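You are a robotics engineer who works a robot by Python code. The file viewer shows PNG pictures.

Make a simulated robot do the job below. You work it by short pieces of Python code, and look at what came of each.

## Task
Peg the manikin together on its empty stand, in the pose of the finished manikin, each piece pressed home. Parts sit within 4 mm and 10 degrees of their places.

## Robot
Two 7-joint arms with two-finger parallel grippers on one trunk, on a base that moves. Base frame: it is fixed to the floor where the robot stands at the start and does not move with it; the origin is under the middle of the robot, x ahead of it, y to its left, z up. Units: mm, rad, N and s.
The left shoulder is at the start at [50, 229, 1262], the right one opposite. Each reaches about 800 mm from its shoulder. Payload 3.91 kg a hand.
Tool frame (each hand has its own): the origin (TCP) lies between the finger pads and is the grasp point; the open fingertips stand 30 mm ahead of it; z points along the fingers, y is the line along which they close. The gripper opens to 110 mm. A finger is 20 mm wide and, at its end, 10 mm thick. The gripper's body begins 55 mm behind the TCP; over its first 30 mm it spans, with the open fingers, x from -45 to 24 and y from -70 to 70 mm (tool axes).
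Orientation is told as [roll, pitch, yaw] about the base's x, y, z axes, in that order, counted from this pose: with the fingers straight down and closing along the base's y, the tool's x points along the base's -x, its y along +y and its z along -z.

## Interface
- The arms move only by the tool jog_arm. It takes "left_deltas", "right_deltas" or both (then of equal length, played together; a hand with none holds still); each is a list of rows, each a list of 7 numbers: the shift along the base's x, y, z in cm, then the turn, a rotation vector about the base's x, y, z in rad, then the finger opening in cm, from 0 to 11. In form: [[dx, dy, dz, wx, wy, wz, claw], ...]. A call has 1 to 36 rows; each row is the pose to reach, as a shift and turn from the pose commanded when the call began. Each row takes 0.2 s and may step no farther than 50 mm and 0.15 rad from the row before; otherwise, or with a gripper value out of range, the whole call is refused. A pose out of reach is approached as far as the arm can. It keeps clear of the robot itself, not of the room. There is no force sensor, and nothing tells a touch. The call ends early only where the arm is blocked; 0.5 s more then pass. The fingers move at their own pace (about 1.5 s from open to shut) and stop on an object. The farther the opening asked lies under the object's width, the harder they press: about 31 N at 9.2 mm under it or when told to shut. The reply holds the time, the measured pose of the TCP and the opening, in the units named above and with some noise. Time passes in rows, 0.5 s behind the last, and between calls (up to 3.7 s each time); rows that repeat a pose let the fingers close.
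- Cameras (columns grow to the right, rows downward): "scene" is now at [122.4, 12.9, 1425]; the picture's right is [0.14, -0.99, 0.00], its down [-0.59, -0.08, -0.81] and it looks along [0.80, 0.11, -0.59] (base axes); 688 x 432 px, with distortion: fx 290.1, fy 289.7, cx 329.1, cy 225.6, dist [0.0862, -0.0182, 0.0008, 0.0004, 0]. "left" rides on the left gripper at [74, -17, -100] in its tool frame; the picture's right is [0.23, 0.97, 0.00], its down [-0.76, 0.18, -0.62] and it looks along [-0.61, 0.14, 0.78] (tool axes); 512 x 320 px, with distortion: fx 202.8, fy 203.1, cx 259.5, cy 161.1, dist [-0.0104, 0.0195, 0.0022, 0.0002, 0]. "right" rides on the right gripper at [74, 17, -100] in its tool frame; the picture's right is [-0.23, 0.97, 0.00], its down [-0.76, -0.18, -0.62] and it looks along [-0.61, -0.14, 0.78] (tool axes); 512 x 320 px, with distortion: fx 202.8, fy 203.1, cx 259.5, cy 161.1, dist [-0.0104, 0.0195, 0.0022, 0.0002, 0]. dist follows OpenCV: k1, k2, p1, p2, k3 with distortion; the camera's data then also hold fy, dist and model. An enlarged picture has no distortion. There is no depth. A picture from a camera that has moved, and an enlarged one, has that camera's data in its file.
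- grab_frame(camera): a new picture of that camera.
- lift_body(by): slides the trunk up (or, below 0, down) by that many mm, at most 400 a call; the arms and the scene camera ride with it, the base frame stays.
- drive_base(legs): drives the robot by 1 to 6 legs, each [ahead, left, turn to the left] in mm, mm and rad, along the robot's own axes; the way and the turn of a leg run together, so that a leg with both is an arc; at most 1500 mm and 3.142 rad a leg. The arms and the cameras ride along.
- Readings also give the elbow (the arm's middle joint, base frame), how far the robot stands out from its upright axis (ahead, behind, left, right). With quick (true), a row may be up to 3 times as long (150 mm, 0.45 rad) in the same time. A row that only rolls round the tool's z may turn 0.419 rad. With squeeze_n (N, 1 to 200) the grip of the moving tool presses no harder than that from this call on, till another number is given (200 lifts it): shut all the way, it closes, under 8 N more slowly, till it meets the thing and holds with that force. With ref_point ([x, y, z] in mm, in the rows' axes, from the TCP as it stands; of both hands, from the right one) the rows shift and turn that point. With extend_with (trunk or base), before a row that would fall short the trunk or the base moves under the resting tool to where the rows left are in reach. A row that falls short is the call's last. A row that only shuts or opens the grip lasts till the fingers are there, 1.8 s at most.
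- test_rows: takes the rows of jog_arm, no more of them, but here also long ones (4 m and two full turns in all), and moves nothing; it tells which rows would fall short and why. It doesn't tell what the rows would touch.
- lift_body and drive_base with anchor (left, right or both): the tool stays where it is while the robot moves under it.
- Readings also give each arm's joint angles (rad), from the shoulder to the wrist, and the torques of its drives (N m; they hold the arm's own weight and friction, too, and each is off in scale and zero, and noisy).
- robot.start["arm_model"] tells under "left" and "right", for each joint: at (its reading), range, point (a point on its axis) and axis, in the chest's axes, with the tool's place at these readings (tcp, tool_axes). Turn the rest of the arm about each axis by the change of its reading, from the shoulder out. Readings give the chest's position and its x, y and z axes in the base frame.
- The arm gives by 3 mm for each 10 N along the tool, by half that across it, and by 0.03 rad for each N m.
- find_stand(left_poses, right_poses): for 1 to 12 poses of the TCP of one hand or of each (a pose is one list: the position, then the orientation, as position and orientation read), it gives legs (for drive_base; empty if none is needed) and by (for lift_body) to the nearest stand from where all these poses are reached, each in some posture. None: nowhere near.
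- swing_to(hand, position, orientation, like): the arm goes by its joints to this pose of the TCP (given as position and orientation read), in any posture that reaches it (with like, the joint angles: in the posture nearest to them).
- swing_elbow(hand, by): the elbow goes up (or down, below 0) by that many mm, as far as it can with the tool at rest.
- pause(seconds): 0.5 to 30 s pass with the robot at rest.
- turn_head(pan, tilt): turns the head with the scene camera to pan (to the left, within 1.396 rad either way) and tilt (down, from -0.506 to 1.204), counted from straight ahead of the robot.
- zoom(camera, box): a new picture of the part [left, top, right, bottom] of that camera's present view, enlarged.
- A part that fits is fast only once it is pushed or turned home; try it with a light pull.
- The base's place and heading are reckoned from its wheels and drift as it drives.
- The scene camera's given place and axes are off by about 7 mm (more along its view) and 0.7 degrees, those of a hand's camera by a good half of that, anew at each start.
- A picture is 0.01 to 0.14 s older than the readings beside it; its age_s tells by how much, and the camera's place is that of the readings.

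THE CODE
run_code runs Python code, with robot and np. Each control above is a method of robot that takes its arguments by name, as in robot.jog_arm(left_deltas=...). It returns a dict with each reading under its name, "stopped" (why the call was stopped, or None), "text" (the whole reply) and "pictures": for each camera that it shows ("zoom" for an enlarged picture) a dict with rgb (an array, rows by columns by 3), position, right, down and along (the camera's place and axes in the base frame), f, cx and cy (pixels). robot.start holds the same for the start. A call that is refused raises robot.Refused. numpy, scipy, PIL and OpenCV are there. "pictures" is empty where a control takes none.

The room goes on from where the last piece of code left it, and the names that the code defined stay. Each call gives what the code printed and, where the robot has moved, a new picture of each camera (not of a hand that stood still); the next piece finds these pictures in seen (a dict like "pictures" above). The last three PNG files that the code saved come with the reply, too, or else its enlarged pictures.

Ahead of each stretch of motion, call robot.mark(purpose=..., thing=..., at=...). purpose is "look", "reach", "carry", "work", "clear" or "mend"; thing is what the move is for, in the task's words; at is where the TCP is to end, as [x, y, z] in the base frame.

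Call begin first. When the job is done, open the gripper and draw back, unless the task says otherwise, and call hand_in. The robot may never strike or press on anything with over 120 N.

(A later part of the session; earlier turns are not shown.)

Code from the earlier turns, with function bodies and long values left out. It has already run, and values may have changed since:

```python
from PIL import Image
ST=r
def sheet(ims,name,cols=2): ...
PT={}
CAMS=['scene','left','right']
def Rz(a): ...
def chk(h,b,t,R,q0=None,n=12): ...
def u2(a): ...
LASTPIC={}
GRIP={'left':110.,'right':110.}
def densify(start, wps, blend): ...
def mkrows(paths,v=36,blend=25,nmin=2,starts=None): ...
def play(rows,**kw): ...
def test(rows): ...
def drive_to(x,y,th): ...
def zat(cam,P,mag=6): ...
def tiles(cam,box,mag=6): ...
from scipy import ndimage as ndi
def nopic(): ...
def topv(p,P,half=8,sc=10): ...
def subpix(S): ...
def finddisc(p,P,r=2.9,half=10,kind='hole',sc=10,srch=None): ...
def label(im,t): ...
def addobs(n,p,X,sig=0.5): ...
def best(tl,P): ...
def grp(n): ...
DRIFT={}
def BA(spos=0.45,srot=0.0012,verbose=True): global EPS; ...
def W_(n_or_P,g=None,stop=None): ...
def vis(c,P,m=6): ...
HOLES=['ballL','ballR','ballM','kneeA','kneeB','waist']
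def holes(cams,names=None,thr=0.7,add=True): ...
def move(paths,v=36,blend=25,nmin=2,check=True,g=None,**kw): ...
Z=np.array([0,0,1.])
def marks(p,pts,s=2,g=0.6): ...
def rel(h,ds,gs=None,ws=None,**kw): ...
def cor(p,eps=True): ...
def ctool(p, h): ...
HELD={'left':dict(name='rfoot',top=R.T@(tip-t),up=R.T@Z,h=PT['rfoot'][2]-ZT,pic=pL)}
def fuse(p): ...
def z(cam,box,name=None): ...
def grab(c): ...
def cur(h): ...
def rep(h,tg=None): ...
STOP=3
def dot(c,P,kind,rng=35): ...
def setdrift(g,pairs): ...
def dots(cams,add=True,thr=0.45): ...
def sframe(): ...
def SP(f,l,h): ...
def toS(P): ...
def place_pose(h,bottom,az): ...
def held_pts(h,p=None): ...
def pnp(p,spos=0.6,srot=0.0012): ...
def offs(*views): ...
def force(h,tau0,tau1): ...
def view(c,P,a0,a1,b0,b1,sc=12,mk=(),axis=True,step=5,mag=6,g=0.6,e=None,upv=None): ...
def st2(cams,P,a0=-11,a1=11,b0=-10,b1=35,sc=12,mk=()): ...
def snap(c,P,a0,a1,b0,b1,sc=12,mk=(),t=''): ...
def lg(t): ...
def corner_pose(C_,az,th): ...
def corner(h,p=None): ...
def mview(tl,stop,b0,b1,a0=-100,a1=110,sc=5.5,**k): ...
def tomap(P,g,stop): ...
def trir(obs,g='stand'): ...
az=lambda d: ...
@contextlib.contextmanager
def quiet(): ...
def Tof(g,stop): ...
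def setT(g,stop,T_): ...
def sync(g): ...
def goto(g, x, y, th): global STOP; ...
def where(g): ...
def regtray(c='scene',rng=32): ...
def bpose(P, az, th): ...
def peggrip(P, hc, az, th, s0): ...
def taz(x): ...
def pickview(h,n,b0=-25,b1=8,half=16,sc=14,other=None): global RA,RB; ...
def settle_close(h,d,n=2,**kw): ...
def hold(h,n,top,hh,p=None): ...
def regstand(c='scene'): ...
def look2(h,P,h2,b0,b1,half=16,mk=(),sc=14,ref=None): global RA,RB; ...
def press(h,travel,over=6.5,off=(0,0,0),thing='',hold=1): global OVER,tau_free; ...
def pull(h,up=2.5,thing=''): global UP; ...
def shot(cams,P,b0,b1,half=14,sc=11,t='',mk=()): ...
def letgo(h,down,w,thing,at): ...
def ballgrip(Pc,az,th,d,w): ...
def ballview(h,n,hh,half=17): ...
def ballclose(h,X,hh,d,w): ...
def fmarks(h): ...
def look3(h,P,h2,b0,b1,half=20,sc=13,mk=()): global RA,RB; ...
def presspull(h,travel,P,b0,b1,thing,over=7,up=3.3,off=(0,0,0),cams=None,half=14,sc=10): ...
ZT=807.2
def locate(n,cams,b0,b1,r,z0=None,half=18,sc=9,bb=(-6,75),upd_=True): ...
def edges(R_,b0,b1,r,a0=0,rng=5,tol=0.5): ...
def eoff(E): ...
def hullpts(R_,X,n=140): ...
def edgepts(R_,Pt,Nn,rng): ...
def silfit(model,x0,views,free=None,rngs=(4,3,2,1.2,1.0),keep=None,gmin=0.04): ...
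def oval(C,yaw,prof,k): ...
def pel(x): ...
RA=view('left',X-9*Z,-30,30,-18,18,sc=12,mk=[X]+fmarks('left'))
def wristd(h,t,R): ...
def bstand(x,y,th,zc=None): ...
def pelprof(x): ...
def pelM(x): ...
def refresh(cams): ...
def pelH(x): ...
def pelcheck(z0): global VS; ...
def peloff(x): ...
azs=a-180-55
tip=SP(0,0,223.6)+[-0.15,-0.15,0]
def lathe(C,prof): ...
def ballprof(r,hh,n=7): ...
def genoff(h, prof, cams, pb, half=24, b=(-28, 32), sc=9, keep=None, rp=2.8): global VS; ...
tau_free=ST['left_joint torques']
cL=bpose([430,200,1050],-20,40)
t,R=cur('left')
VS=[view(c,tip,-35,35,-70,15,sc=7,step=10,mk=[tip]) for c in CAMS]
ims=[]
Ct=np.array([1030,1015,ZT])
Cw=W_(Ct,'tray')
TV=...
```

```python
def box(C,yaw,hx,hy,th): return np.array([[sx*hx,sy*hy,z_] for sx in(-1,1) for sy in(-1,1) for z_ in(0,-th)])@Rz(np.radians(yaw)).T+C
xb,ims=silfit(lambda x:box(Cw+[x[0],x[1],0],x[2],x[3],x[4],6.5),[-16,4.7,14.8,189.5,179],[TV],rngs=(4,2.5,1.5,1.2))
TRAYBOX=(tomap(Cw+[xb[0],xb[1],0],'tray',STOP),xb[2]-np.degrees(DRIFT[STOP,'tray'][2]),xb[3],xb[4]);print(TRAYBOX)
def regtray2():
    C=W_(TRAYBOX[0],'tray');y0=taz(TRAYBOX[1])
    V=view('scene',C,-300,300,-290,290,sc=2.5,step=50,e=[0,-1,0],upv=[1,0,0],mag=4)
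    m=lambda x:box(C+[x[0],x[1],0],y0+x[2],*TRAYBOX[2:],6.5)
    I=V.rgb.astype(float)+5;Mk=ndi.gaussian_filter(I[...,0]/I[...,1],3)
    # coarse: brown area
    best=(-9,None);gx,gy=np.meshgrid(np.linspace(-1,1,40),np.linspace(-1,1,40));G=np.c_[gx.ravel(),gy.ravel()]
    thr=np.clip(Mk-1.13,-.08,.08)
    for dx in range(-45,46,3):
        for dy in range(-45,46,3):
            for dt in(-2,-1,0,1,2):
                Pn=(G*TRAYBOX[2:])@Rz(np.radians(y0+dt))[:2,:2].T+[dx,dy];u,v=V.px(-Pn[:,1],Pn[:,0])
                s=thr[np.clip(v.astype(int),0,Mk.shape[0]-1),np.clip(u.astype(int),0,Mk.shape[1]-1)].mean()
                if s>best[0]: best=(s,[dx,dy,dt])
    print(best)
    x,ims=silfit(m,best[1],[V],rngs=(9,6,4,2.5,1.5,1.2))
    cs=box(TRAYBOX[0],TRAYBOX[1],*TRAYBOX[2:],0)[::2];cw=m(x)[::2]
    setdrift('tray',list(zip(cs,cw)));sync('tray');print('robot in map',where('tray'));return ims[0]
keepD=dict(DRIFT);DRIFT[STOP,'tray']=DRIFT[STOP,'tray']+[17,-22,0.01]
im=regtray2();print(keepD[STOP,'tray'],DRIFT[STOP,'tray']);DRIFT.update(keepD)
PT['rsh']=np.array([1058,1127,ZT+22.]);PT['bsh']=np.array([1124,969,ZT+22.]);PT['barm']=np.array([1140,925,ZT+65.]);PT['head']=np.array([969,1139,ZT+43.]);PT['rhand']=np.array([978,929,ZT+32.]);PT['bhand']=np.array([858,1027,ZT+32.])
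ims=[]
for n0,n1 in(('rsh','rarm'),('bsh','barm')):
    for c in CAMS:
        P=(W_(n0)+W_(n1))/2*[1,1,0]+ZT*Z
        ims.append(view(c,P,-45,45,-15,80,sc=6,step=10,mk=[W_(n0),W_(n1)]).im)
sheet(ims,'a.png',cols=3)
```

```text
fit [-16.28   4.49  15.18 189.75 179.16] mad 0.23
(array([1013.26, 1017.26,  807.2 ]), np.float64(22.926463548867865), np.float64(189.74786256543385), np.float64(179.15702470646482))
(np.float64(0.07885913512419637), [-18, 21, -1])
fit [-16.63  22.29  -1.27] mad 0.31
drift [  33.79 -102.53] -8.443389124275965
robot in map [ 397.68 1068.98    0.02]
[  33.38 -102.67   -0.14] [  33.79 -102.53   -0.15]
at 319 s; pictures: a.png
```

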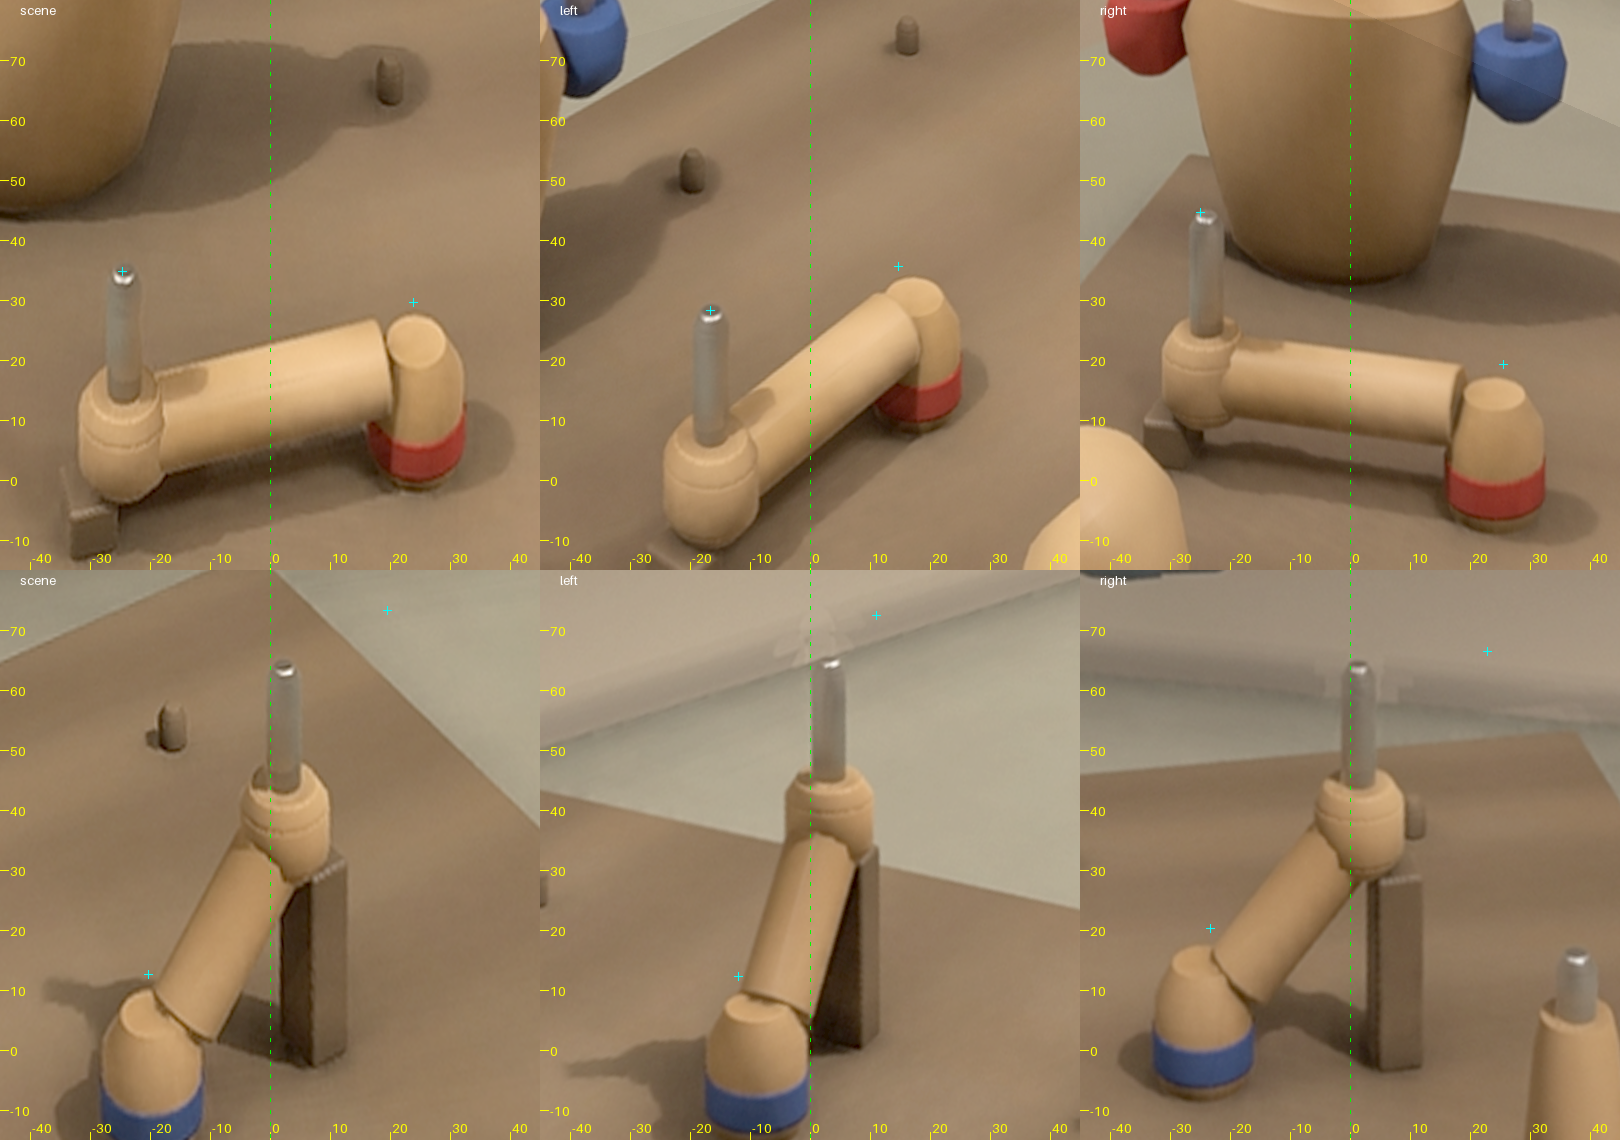

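```python
def tri3(obs):
    A=np.zeros((3,3));bb=np.zeros(3);L=[]
    for o_,X in obs:
        d=(X-o_)/np.linalg.norm(X-o_);M=np.eye(3)-np.outer(d,d);A+=M;bb+=M@o_;L.append((M,o_))
    P=np.linalg.solve(A,bb);return P,[round(float(np.linalg.norm(M@(P-o_))),2) for M,o_ in L]
def rayab(c,P,a_,b_):
    o_=cor(LASTPIC[c])['position'];e=np.cross(P-o_,Z);e/=np.linalg.norm(e);return o_,P+a_*e+b_*Z
Pr=(W_('rsh')+W_('rarm'))/2*[1,1,0]+ZT*Z;Pb=(W_('bsh')+W_('barm'))/2*[1,1,0]+ZT*Z
for n,P,abs_ in(('rsh',Pr,[(24.3,23.3),(17,30.5),(24,14.3)]),('rarm',Pr,[(-24.4,35),(-16.6,28.3),(-24,44.5)]),('bsh',Pb,[(-21,6),(-9.8,6.5),(-25.2,14.7)]),('barm',Pb,[(2.2,64.3),(3.5,65),(1.3,64.3)])):
    X,r_=tri3([rayab(c,P,*ab) for c,ab in zip(CAMS,abs_)]);PT[n]=tomap(X,'tray',STOP);print(n,PT[n],r_)
for n0,n1 in(('rsh','rarm'),('bsh','barm')):
    d=PT[n1]-PT[n0];print(np.hypot(*d[:2]),np.degrees(np.arctan2(d[1],d[0])))
ims=[]
for n in('head','rhand','bhand'):
    for c in CAMS:
        if vis(c,W_(n)):
            ims.append(view(c,W_(n)*[1,1,0]+ZT*Z,-22,22,-8,52,sc=8,step=10,mk=[W_(n)]).im)
        else: ims.append(Image.new('RGB',(10,10)))
sheet(ims,'a.png',cols=3)
```

```text
rsh [1054.44 1126.19  825.95] [0.09, 0.08, 0.01]
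rarm [1034.78 1172.25  848.9 ] [0.15, 0.15, 0.19]
bsh [1119.93  970.03  825.75] [0.4, 0.34, 0.18]
barm [1129.11  945.16  872.85] [0.33, 0.33, 0.06]
50.075775026542395 113.11169908311123
26.506221632054142 -69.75288756752055
at 319 s; pictures: a.png
```

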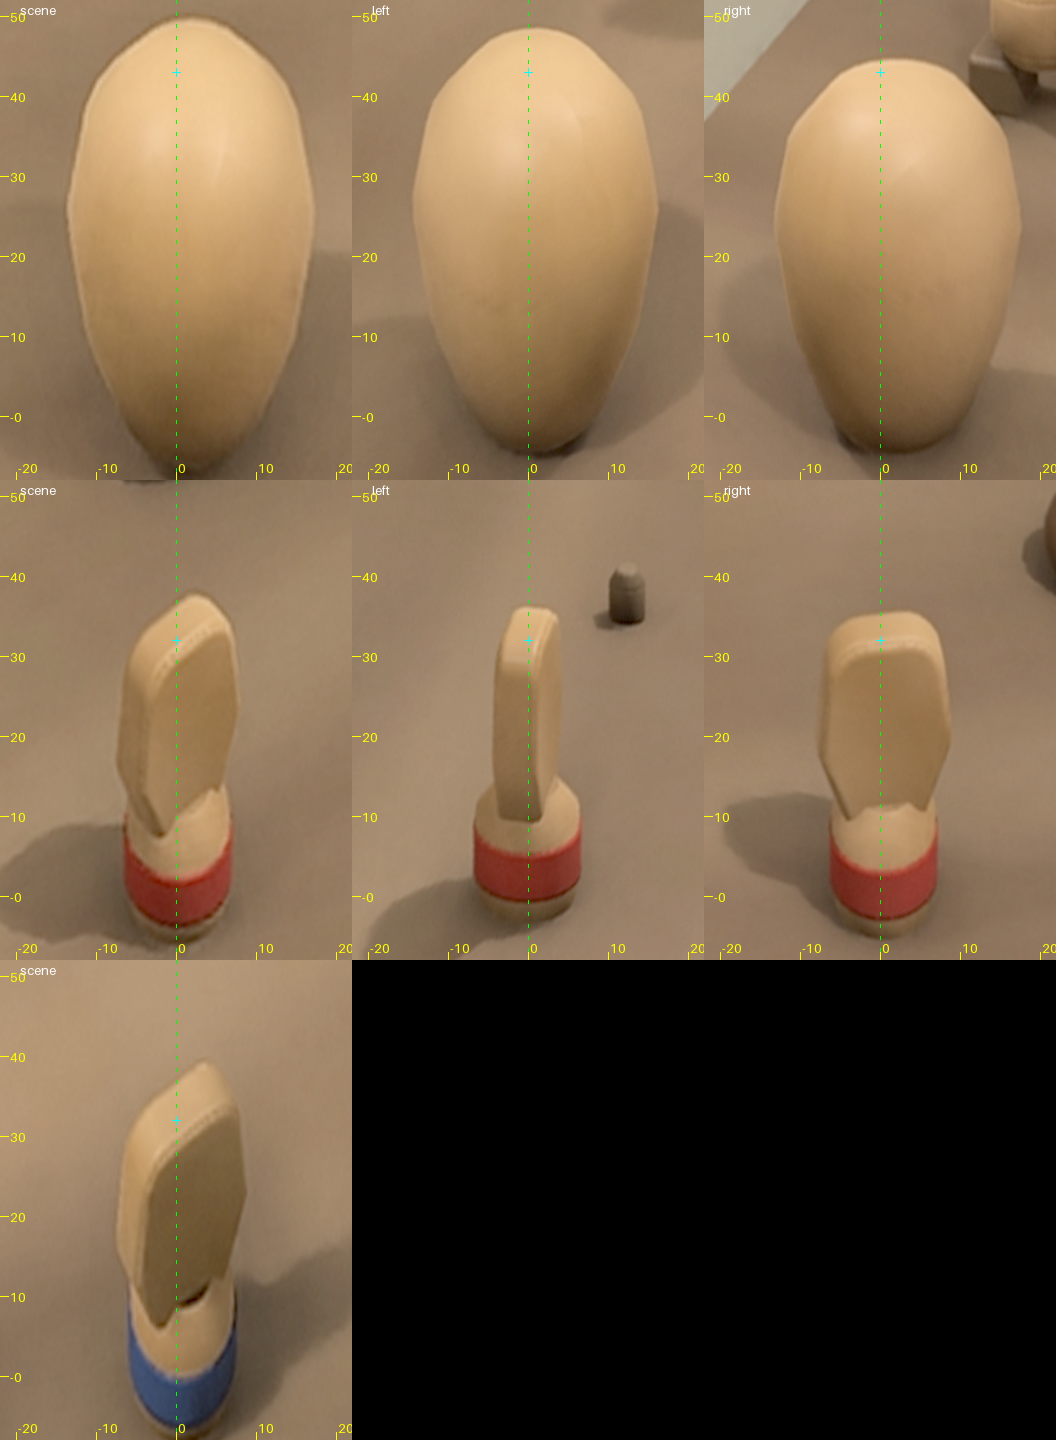

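```python
PT['head'][:2]+=[0.0,-1.8];PT['head'][2]=ZT+44
Q={h:np.array(ST[h+'_joint angles']) for h in('left','right')};b=(*ST['robot x, y, heading'],ST['chest position'][2])
d=PT['chestR']-PT['chestB'];print('chest axis',np.degrees(np.arctan2(d[1],d[0])))
azC=taz(-17);tC,RC=peggrip(W_('chest'),ZT+59,azC,45,6);chk('left',b,tC,RC)
azB=taz(15);tB,RB_=ballgrip(W_('ballR')*[1,1,0]+(ZT+5.5)*Z,azB,25,3,4.5);chk('right',b,tB,RB_)
o,a=sframe();bs=bstand(330,215,-0.06)
t,R=peggrip(SP(0,0,0),811+215+59+14,a-180-40,45,6);chk('left',bs,t,R)
for az_ in(35,50):
    t,R=ballgrip(SP(0,0,305),a-180+az_,25,3,4.5);chk('right',bs,t,R);print(wristd('right',t,R))
print('elbow balls, forearms, hands')
t,R=ballgrip(SP(0,63,340),a-180+30,25,3,4.5);chk('right',bs,t,R);print(wristd('right',t,R))
t,R=ballgrip(SP(0,63,340),a-180-30,25,3,4.5);chk('left',bs,t,R)
t,R=ballgrip(SP(0,-88,320),a-180-30,25,3,4.5);chk('left',bs,t,R)
t,R=ballgrip(SP(0,-88,320),a-180+35,25,3,4.5);chk('right',bs,t,R)
t,R=ballgrip(SP(0,63,400),a-180-30,45,5,5);chk('left',bs,t,R)
t,R=ballgrip(SP(0,63,400),a-180+20,45,5,5);chk('right',bs,t,R)
```

```text
chest axis 112.49291008115519
left err 0.0 0.000 q [ 1.08  0.42 -1.1   1.21  0.74 -0.91  0.47] margin 0.82 sh-wr 524 elbow [ 797. 1353. 1019.] wrist [1019. 1151. 1029.]
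right err 0.0 0.000 q [ 0.88  1.01 -1.11  1.8   0.98 -1.12  0.52] margin 0.72 sh-wr 411 elbow [ 578.  555. 1038.] wrist [ 836.  707. 1012.]
left err 0.0 0.000 q [ 1.6   0.19 -1.25  1.47  1.29 -1.17  0.39] margin 0.59 sh-wr 479 elbow [ 659.  402. 1164.] wrist [ 695.  120. 1262.]
right err 0.0 0.000 q [ 1.79  0.6  -1.34  1.58  1.51 -1.56  0.6 ] margin 0.45 sh-wr 458 elbow [ 468. -226. 1209.] wrist [ 675.  -35. 1315.]
172.07972473263413
right err 0.0 0.000 q [ 1.74  0.62 -1.28  1.54  1.58 -1.54  0.29] margin 0.46 sh-wr 465 elbow [ 466. -231. 1198.] wrist [ 681.  -57. 1315.]
154.34711208520704
elbow balls, forearms, hands
right err 0.0 0.000 q [ 1.86  0.73 -1.32  1.61  1.56 -1.64  0.59] margin 0.37 sh-wr 452 elbow [ 434. -253. 1222.] wrist [ 647.  -85. 1350.]
171.36858388062657
left err 0.0 0.000 q [ 1.9  -0.32 -1.28  0.7   1.49 -1.51  0.32] margin 0.08 sh-wr 587 elbow [ 590.  260. 1245.] wrist [ 684.   -6. 1350.]
left err 0.0 0.000 q [ 1.8   0.15 -1.3   1.17  1.53 -1.52  0.3 ] margin 0.49 sh-wr 531 elbow [ 649.  394. 1222.] wrist [ 748.  131. 1330.]
right err 0.0 0.000 q [ 1.83  0.33 -1.36  1.35  1.49 -1.56  0.65] margin 0.45 sh-wr 501 elbow [ 513. -157. 1229.] wrist [ 712.   45. 1330.]
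left err 0.0 0.000 q [ 1.89 -0.1  -1.25  1.14  1.34 -1.28  0.56] margin 0.31 sh-wr 536 elbow [ 621.  321. 1250.] wrist [ 649.   45. 1366.]
right err 0.0 0.000 q [ 1.9   0.8  -1.25  1.83  1.32 -1.55  0.87] margin 0.45 sh-wr 404 elbow [ 413. -267. 1227.] wrist [ 586.  -64. 1366.]
at 319 s; pictures: none, as the robot has not moved
```

```python
robot.mark(purpose='reach',thing='chest (left hand) and neck ball (right hand)',at=tC.tolist())
move({'left':[(tC+45*Z-40*u2(azC),RC,24),(tC+4.5*Z,RC,24)],'right':[(tB+60*Z-20*u2(azB),RB_,27),(tB+5.5*Z,RB_,27)]},v=36)
Xb=ballview('right','ballR',5.3);i1=Image.open('a.png').copy()
pickview('left','chest',b0=-32,b1=8,half=45,sc=10);i2=Image.open('a.png').copy()
print(edges(RA,-16,-4,2.8))
sheet([i1,i2],'a.png',cols=1)
```

```text
left t [1141.93 1093.67  898.59] rpy [  0.11 -44.86 -25.14] w 24.2 q [ 1.1   0.43 -1.12  1.22  0.77 -0.91  0.47] | read-cam [-0.87 -1.73  0.42] | err [ 1.15 -0.89 -0.4 ] [ 0.13  0.09 -0.32] deg
right t [917.94 716.08 844.84] rpy [  0.12 -25.01   7.37] w 26.3 q [ 0.97  1.01 -1.21  1.8   1.02 -1.1   0.55] | read-cam [ 0.52 -0.77 -0.07] | err [ 2.27 -1.13 -0.03] [0.1  0.   0.17] deg
hole off map [0.17 0.11 0.  ] 1.05 centre in tool [ 9.51  1.28 31.7 ] corner above tray 6.28715600495957
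part top in tool [-3.33  0.41 23.19]  corner rel. top [ -4.38   1.62 -14.23]
(-0.6, 2.85, 1.87)
at 322 s; pictures: scene, right, left, a.png
```

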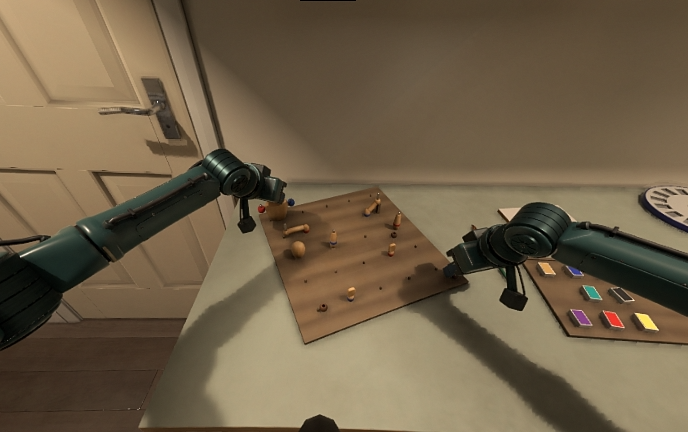

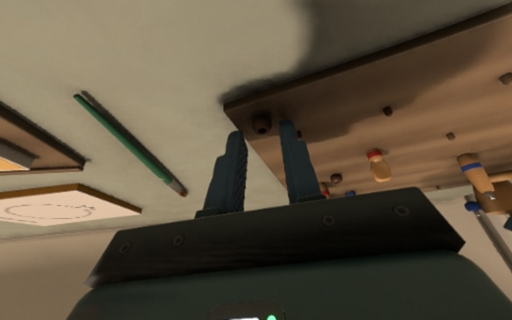

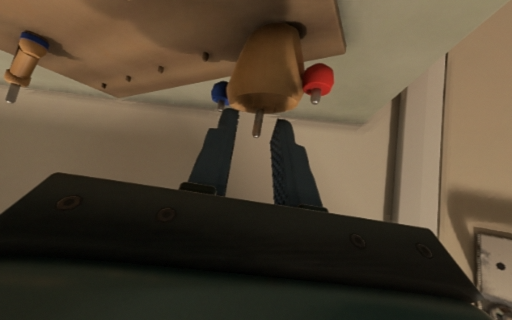

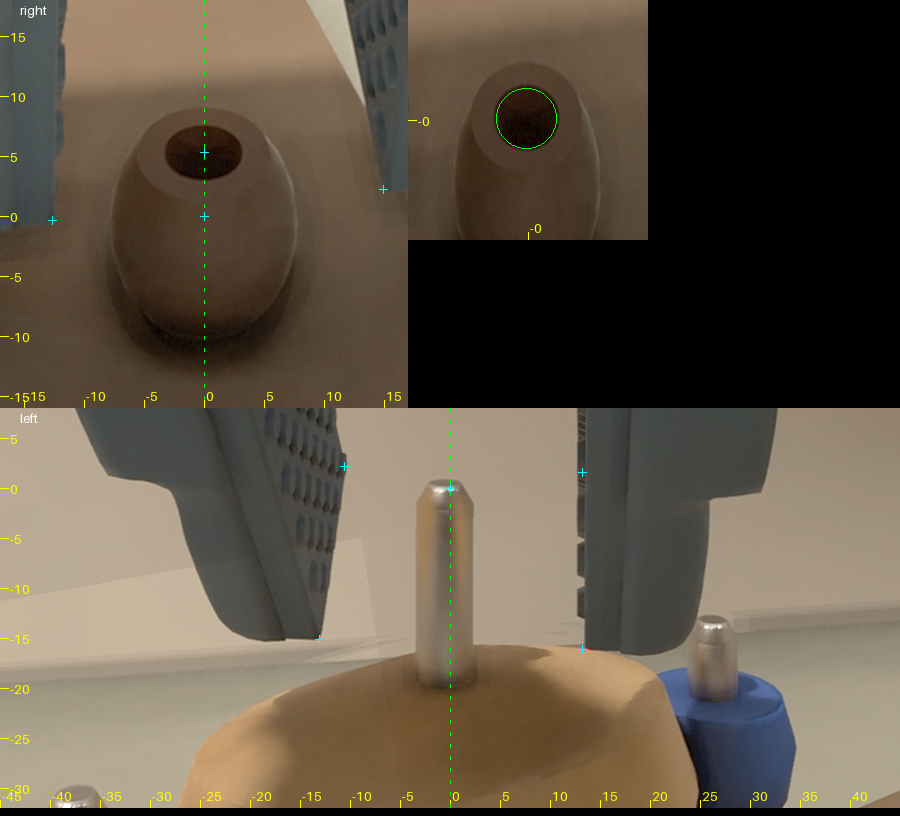

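```python
def close2(D):
    rows={}
    for h,d in D.items():
        d=np.array(d,float);lat=d*[1,1,0];M=np.zeros((5,7));M[:,:3]=np.array([lat*.8+d[2]*.3*Z,d,d,d,d])/10;M[:,6]=np.array([GRIP[h]]*4+[0])/10;rows[h]=M
    play(rows)
    for h in D: rep(h)
tl,Rl=ctool(LASTPIC['left'],'left');tr,Rr_=ctool(LASTPIC['right'],'right')
dR=(Xb-5.3*Z)-(tr+Rr_@[5.2,0,27])+0.5*Z;dL=Rl@[0,1.0,0]-0.8*u2(azC)-3.4*Z;print(dL,dR)
close2({'left':dL,'right':dR})
grab('right');grab('left')
t,R=ctool(LASTPIC['right'],'right');X,s,im=finddisc(zat('right',Xb),Xb,r=3.1,half=12);print(X-Xb,s,R.T@(X-5.3*Z-t),corner('right')[2]-ZT)
V1=view('right',X-5.3*Z,-20,20,-16,18,sc=12,mk=[X]+fmarks('right'))
V2=view('left',W_('chest'),-50,50,-85,8,sc=6,mk=[W_('chest'),W_('chestB'),W_('chestR')]+fmarks('left'));print(corner('left')-W_('chest'))
sheet([V1.im,V2.im],'a.png')
```

```text
[-0.3   1.24 -3.4 ] [-2.07  1.03 -5.58]
left t [1141.86 1095.77  894.13] rpy [  0.08 -44.93 -24.76] w 4.2 q [ 1.09  0.43 -1.12  1.22  0.76 -0.91  0.48] | read-cam [-1.71 -0.34  0.53]
right t [915.91 717.52 839.07] rpy [ -0.01 -25.02   7.5 ] w 13.8 q [ 0.96  1.01 -1.22  1.8   1.   -1.09  0.55] | read-cam [-0.62  0.17  0.85]
[2.93 0.39 0.  ] 1.1383132 [ 2.72 -0.2  28.44] 0.45977790783967976
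[ -4.39   3.78 -18.67]
at 323 s; pictures: scene, right, left, a.png
```

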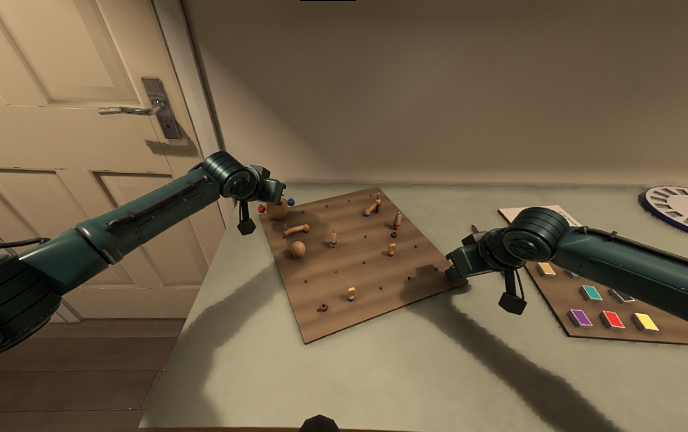

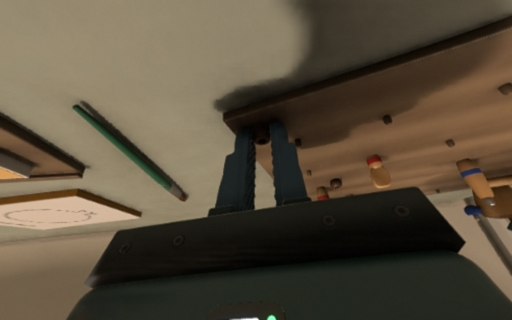

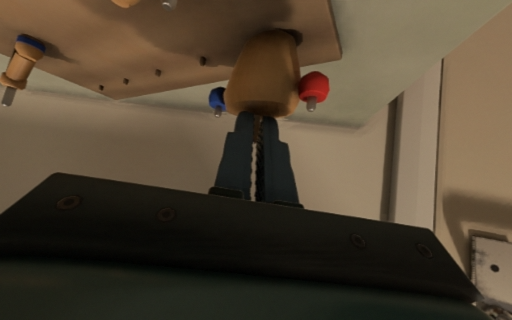

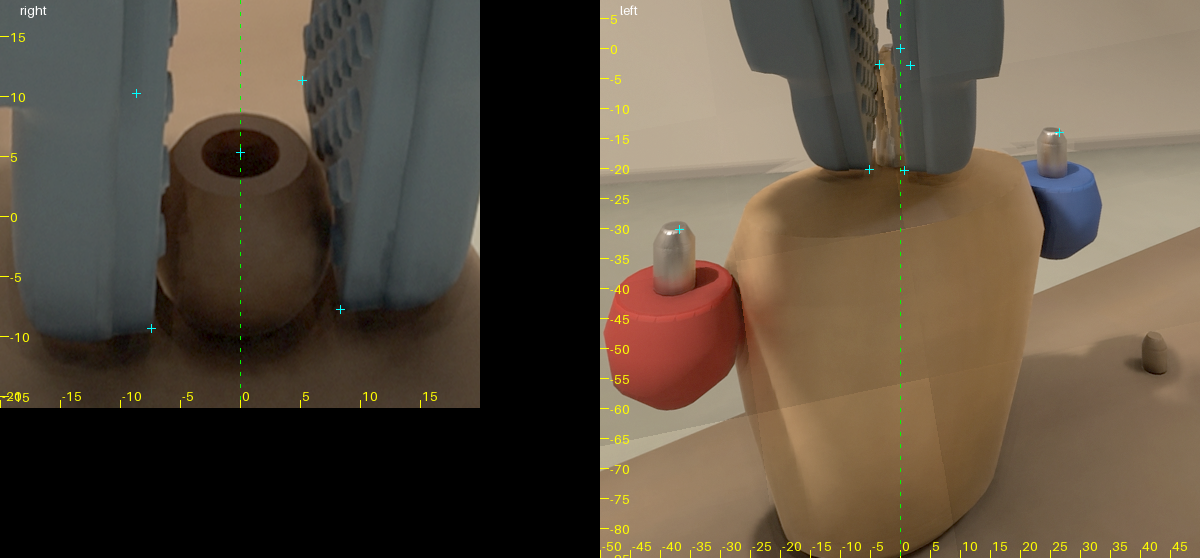

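```python
hold('left','chest',W_('chest'),77.3);HELD['left']['top'][1]=0
hold('right','ballR',(X+Xb)/2+[0.7,0,0.3],11.0);HELD['right']['top'][1]=0
HOLES.remove('ballR')
robot.mark(purpose='carry',thing='chest and neck ball to the stand',at=SP(0,0,295).tolist())
cL=bpose([430,200,1090],-20,45);cR=bpose([410,-200,1090],15,25)
tl,Rl=cur('left');tr,Rr_=cur('right')
move({'left':[(tl+70*Z,Rl),cL],'right':[(tr+70*Z,Rr_),cR]},v=36)
grab('right');grab('left')
tp,bt=held_pts('left');V2=view('left',tp,-50,50,-95,8,sc=6,mk=[tp,bt]+fmarks('left'))
tp,bt=held_pts('right');V1=view('right',tp,-20,20,-22,12,sc=12,mk=[tp,bt]+fmarks('right'))
sheet([V1.im,V2.im],'a.png')
```

```text
held chest [-7.13 -1.58 20.72] [-0.71  0.   -0.71]
held ballR [ 1.06 -0.3  23.03] [-0.42 -0.   -0.91]
left t [ 896.16 1199.49 1091.59] rpy [  0.26 -45.01 -27.52] w 4.2 q [ 1.19  1.12 -0.81  2.38  1.17 -1.44  0.81] | read-cam [-1.91 -2.18 -0.38] | err [-1.11 -1.54  1.59] [ 0.16 -0.09 -0.06] deg
right t [ 825.5   807.72 1091.3 ] rpy [  0.04 -25.01   7.47] w 13.7 q [ 1.43  0.95 -0.96  2.23  1.44 -1.76  0.93] | read-cam [2.21 0.36 0.4 ] | err [-1.27  0.94  1.3 ] [ 0.03 -0.01 -0.24] deg
at 326 s; pictures: scene, right, left, a.png
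```

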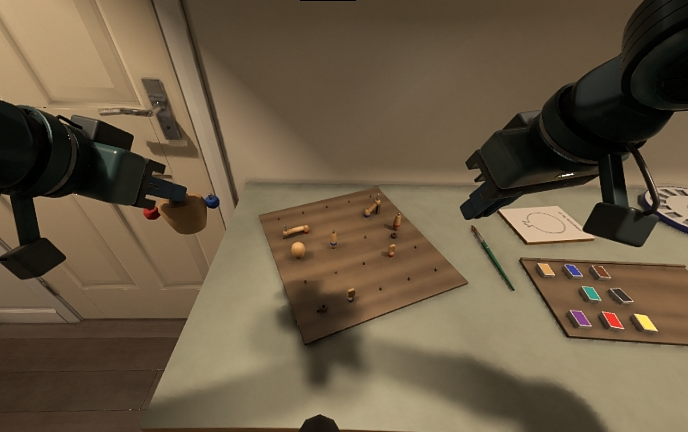

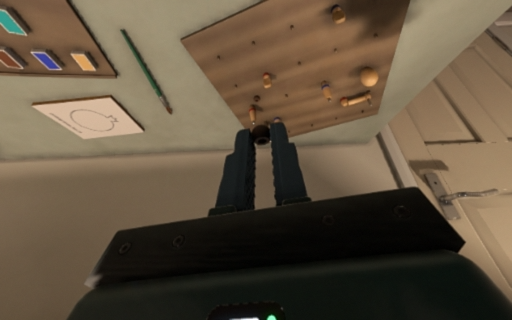

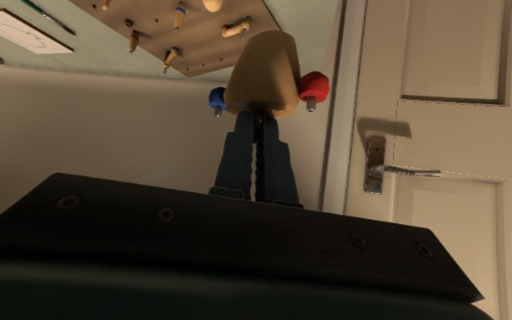

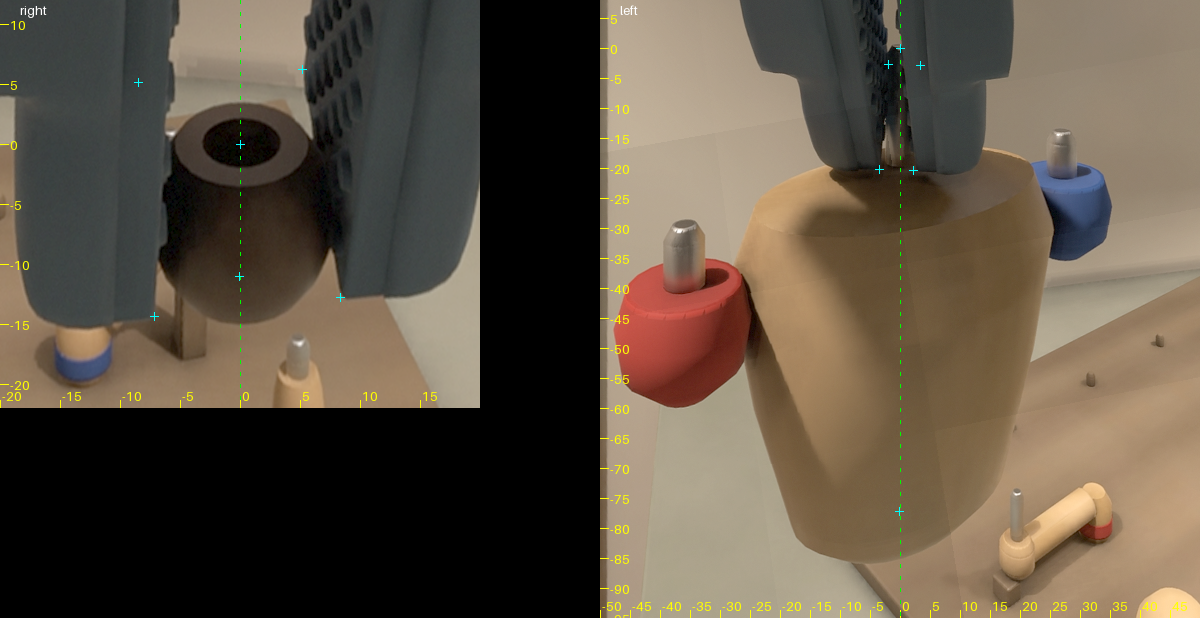

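```python
goto('stand',330,215,-0.06)
regstand()
o,a=sframe();tip=SP(0,0,223.6)
refresh(CAMS)
VS=[view(c,tip,-35,35,-50,15,sc=7,step=10,mk=[tip]) for c in CAMS]
for V in VS: print(edges(V,-7,-3,2.8,rng=3,tol=.2))
sheet([V.im for V in VS],'a.png',cols=3)
```

```text
base [252.6, 237.6, -0.228] dt 7.699999999999989
drift [-110.47  -79.77] -9.265161465897279
dot gap 83.85299404529809 robot in map [328.35 233.06  -0.07]
(0.15, 2.8, 0.61)
(-1.6, 2.8, 2.11)
(-2.35, 3.0, 0.17)
at 334 s; pictures: scene, right, left, a.png
```

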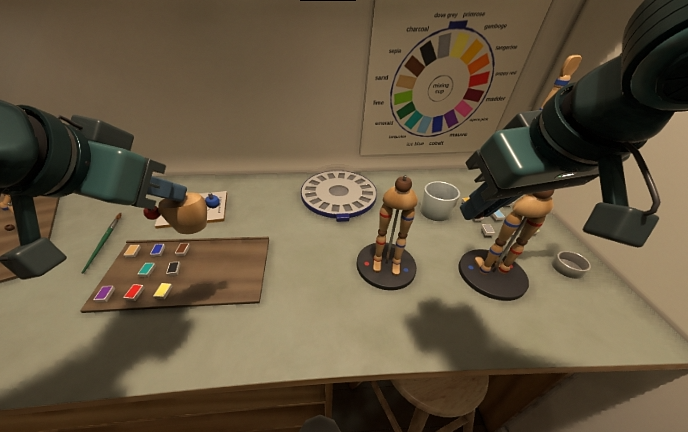

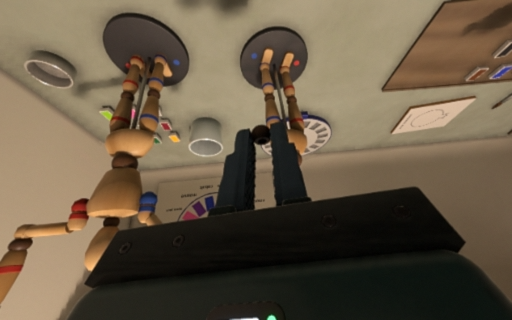

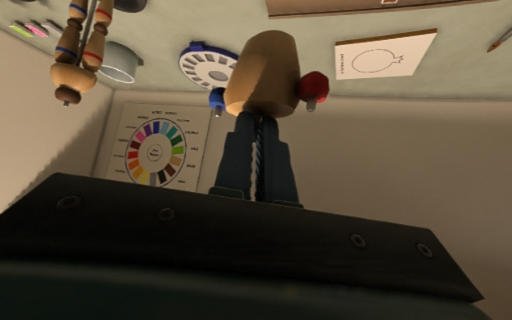

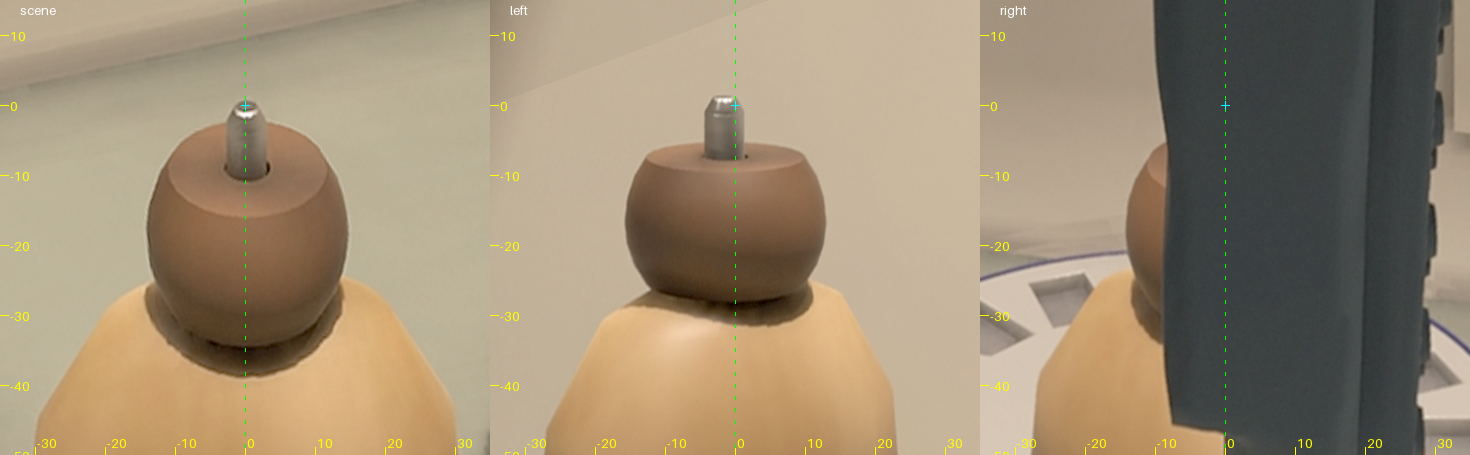

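```python
azs=a-180-40+0.2;azN=a-180+50
t1,R1=place_pose('left',tip+7*Z,azs)
tN,RN=place_pose('right',SP(0,0,292.6+6),azN);tS=tN-125*u2(azN)+42*Z
robot.mark(purpose='carry',thing='chest onto the pelvis peg',at=(t1-15*Z).tolist())
move({'left':[(t1+20*Z-40*u2(azs),R1),(t1,R1)],'right':[(tS,RN)]},v=28)
refresh(CAMS);tp,bt=held_pts('left');print(bt-tip)
VS=[view(c,tip,-55,55,-40,85,sc=5.5,step=10,mk=[tip,tp,bt]) for c in CAMS]
sheet([V.im for V in VS],'a.png',cols=3)
```

```text
left t [ 751.28   -2.14 1127.86] rpy [ -0.13 -45.14 -64.79] w 4.6 q [ 1.48  0.08 -1.07  1.43  1.12 -1.3   0.34] | read-cam [-0.76 -0.72 -0.31] | err [-1.05  0.11 -0.67] [-0.24  0.05  0.04] deg
right t [ 639.44  -76.59 1184.18] rpy [ -0.09 -24.86  25.03] w 13.7 q [ 1.63  0.91 -0.92  1.86  1.68 -1.81  0.32] | read-cam [ 0.31 -1.02 -0.17] | err [ 0.12 -0.23  0.27] [-0.13  0.12  0.11] deg
[-1.11 -0.26  6.4 ]
at 338 s; pictures: scene, right, left, a.png
```

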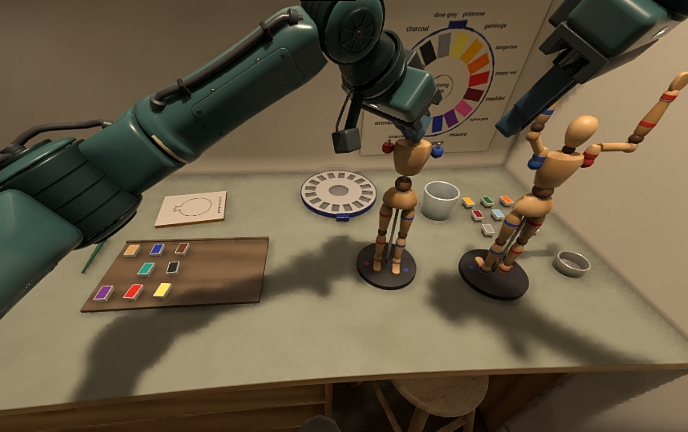

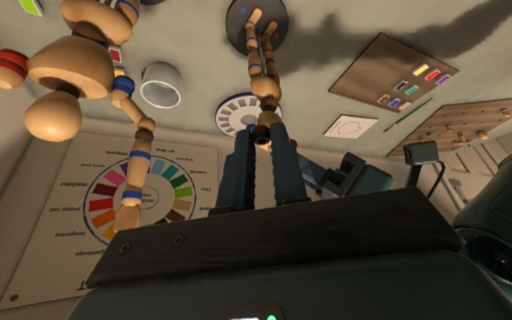

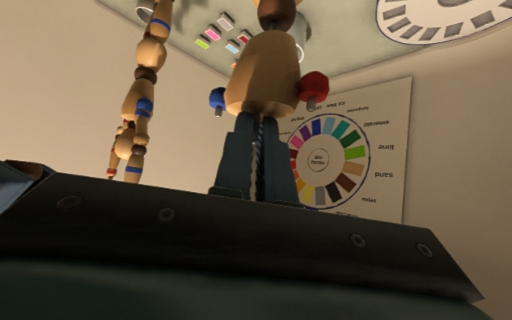

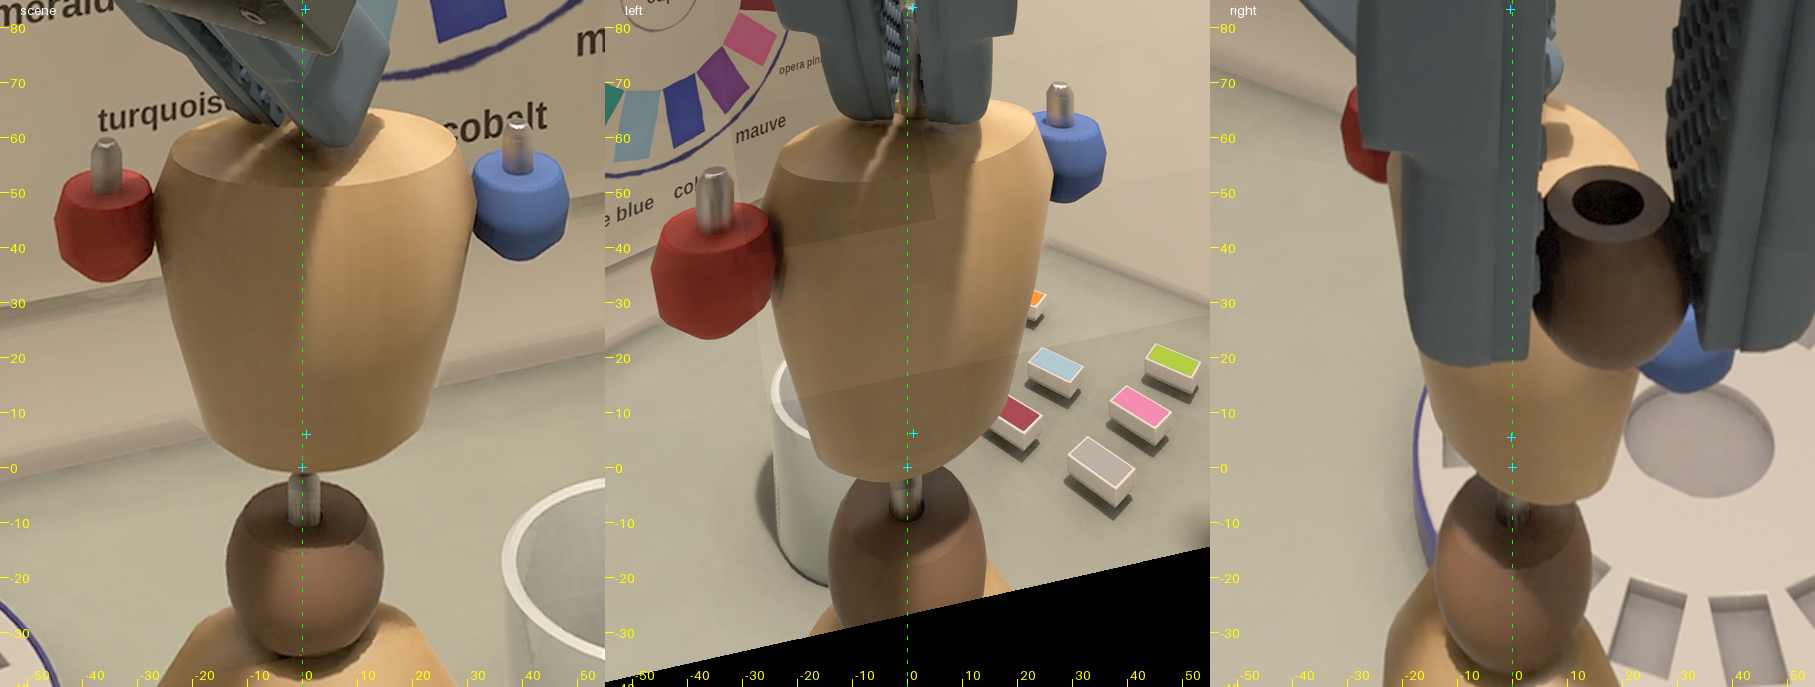

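```python
def chm(x): return oval(tip+[x[0],x[1],x[3]],a+90+x[2],[(0,x[5]),(x[9],x[6]),(24,x[10]),(43,x[7]),(53.5,x[8])],x[4])
kp=lambda R_,Pt,Nn:(Pt[:,1]<(18 if R_.p['cam']=='right' else 36))
VS=[view(c,tip,-55,55,-40,85,sc=7,step=10,mk=[tip]) for c in CAMS]
xc,ims=silfit(chm,[-1,-1,0,6,.62,15,19.5,28.5,26,5,24.5],VS,rngs=(3,2,1.5,1.2,1),keep=kp,free=[0,1,3,4,5,6,7,9,10])
def shoff(model,x,pb,keep,rp=2.8,iz=3):
    vs=[]
    for V in VS:
        def m(y):
            xx=np.array(x,float);xx[:2]+=y[0]*V.e[:2];xx[iz]+=y[1];return model(xx)
        with quiet(): y,_=silfit(m,[0,0],[V],rngs=(2,1.2,1),keep=keep)
        pa=V.e[:2]@x[:2]+y[0];e=edges(V,*pb,rp,rng=4,tol=.2);print(V.p['cam'],'part',round(pa,2),'z',round(x[iz]+y[1],1),'peg',e);vs.append((V,pa-e[0]))
    off=offs(*vs);print('off',off,[round(float(v[0].e@off-v[1]),2) for v in vs]);return off
off=shoff(chm,xc,(-8,-5),kp)
off=shoff(chm,xc,(-20,-16),kp,rp=14.2)
pR,r1=tri3([rayab('scene',tip,-35.7,59.5),rayab('left',tip,-35,53.7)]);pB,r2=tri3([rayab('scene',tip,39.2,62.8),rayab('left',tip,27.7,69.6)])
print(toS(pR),toS(pB),r1,r2,(pR+pB)/2-tip)
sheet(ims,'a.png',cols=3)
```

```text
fit [-1.19 -1.54  0.    3.75  0.56 13.61 20.   29.78 26.    5.89 25.6 ] mad 0.18
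scene part 2.05 z 3.6 peg (0.25, 2.9, 2.93)
left part 1.63 z 4.6 peg (-0.0, 2.95, 2.34)
right part 0.67 z 3.6 peg (-0.1, 3.0, 0.75)
off [-1.18 -1.31  0.  ] [-0.07, 0.06, 0.03]
scene part 2.05 z 3.6 peg (0.35, 14.2, 4.23)
left part 1.63 z 4.6 peg (-0.15, 14.35, 2.14)
right part 0.67 z 3.6 peg (0.15, 14.1, 1.23)
off [-1.43 -1.11  0.  ] [-0.02, 0.02, 0.01]
[ -0.64 -35.6  284.96] [ -0.59  39.72 285.36] [0.63, 0.63] [0.76, 0.76] [-0.32 -2.12 61.56]
at 338 s; pictures: none, as the robot has not moved
```

```python
d=np.array([1.25,1.2,-2.0])
rel('left',[d*.6,d,d])
refresh(CAMS);tp,bt=held_pts('left');print(bt-tip)
VS=[view(c,tip,-55,55,-40,85,sc=7,step=10,mk=[tip]) for c in CAMS]
x0=xc.copy();x0[:2]+=d[:2];x0[3]+=d[2]
xc2,ims=silfit(chm,x0,VS,rngs=(3,2,1.5,1.2,1),keep=kp,free=[0,1,3])
off=shoff(chm,xc2,(-20,-16),kp,rp=14.2)
sheet(ims,'a.png',cols=3)
```

```text
[ 0.15 -0.99  3.6 ]
fit [-0.2  -1.82  0.    2.34  0.56 13.61 20.   29.78 26.    5.89 25.6 ] mad 0.2
scene part 1.88 z 2.3 peg (0.35, 14.2, 4.09)
left part 0.94 z 2.4 peg (-0.15, 14.25, 2.36)
right part 1.37 z 2.3 peg (0.15, 14.1, 1.06)
off [-0.42 -1.49  0.  ] [-0.04, 0.03, 0.02]
at 339 s; pictures: scene
```

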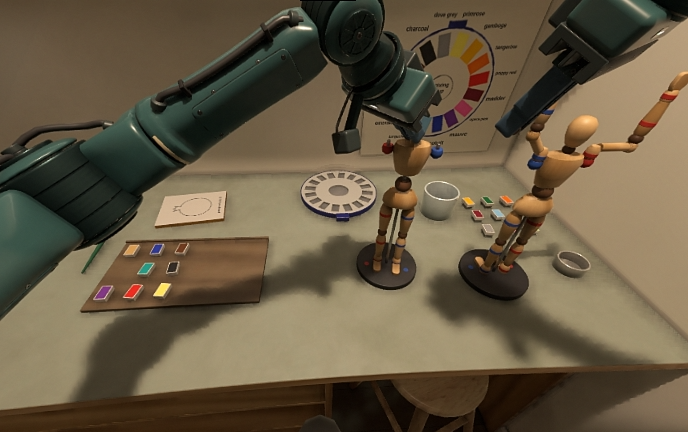

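```python
presspull('left',2.3+8.3,tip,-30,66,'chest',over=6,up=3.0,off=off*1.05,cams=['left','scene'],half=46,sc=5)
```

```text
pressed F [ 0.21 -2.47  7.21]
pressed left held top, bottom in stand frame [  0.6   -1.76 293.04] [ -0.05  -1.52 215.75]
pulled F [-1.23  1.53 -9.74]
pulled left held top, bottom in stand frame [  0.23  -0.59 293.74] [  0.67  -1.   216.44]
at 341 s; pictures: scene, left, a.png
```

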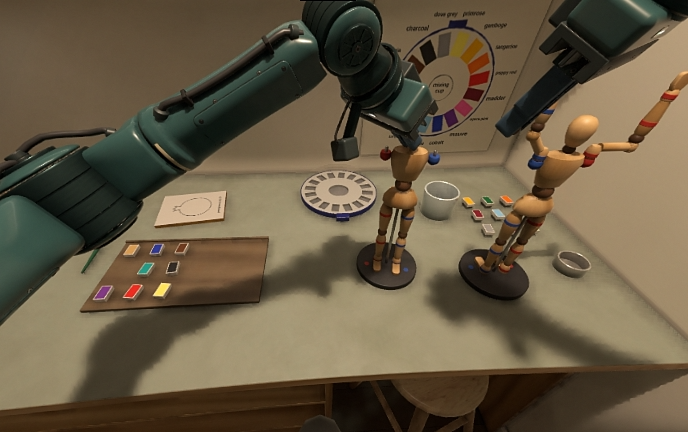

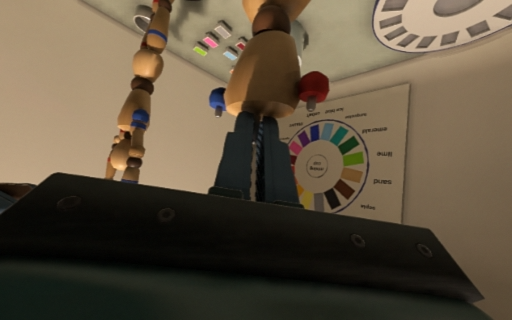

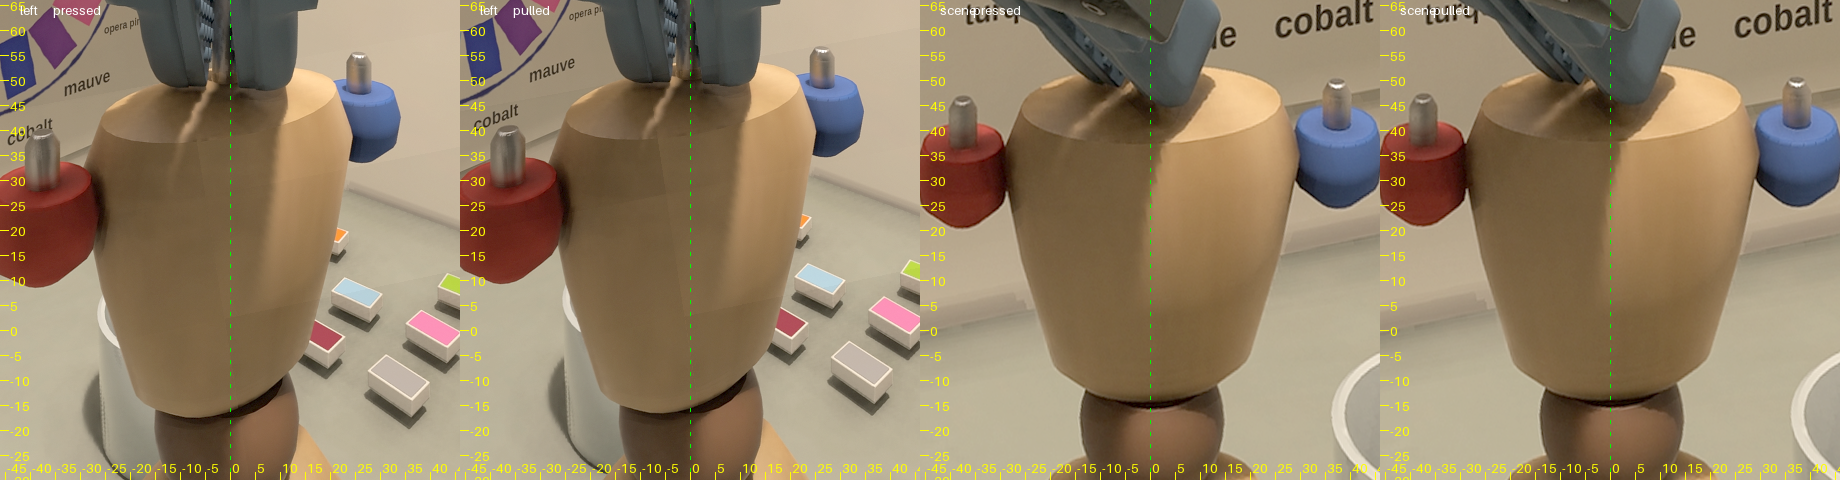

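```python
cL=bpose([430,190,1110],-25,40)
letgo('left',4.0,24,'chest',cL[0])
t,R=cur('left')
move({'left':[(t+14*Z-35*u2(azs),R),(*cL,27)]},v=36)
refresh(CAMS)
tip=SP(0,0,292.6)
VS=[view(c,tip,-48,48,-85,10,sc=6.5,step=10,mk=[tip,SP(0,37.6,271.7),SP(0,-37.6,271.7)]) for c in CAMS]
for V in VS: print(edges(V,-15,-4,2.8,rng=3,tol=.2))
sheet([V.im for V in VS],'a.png',cols=3)
```

```text
left t [ 715.93  328.44 1110.54] rpy [ -0.15 -39.71 -38.  ] w 26.4 q [ 1.27  1.03 -0.8   2.28  1.32 -1.54  0.69] | read-cam [-3.05 -1.08  1.52] | err [1.51 3.05 0.54] [ 0.09  0.3  -0.03] deg
(0.45, 2.75, 0.9)
(-0.25, 2.8, 2.33)
(2.95, 3.0, 0.55)
at 345 s; pictures: scene, left, a.png
```

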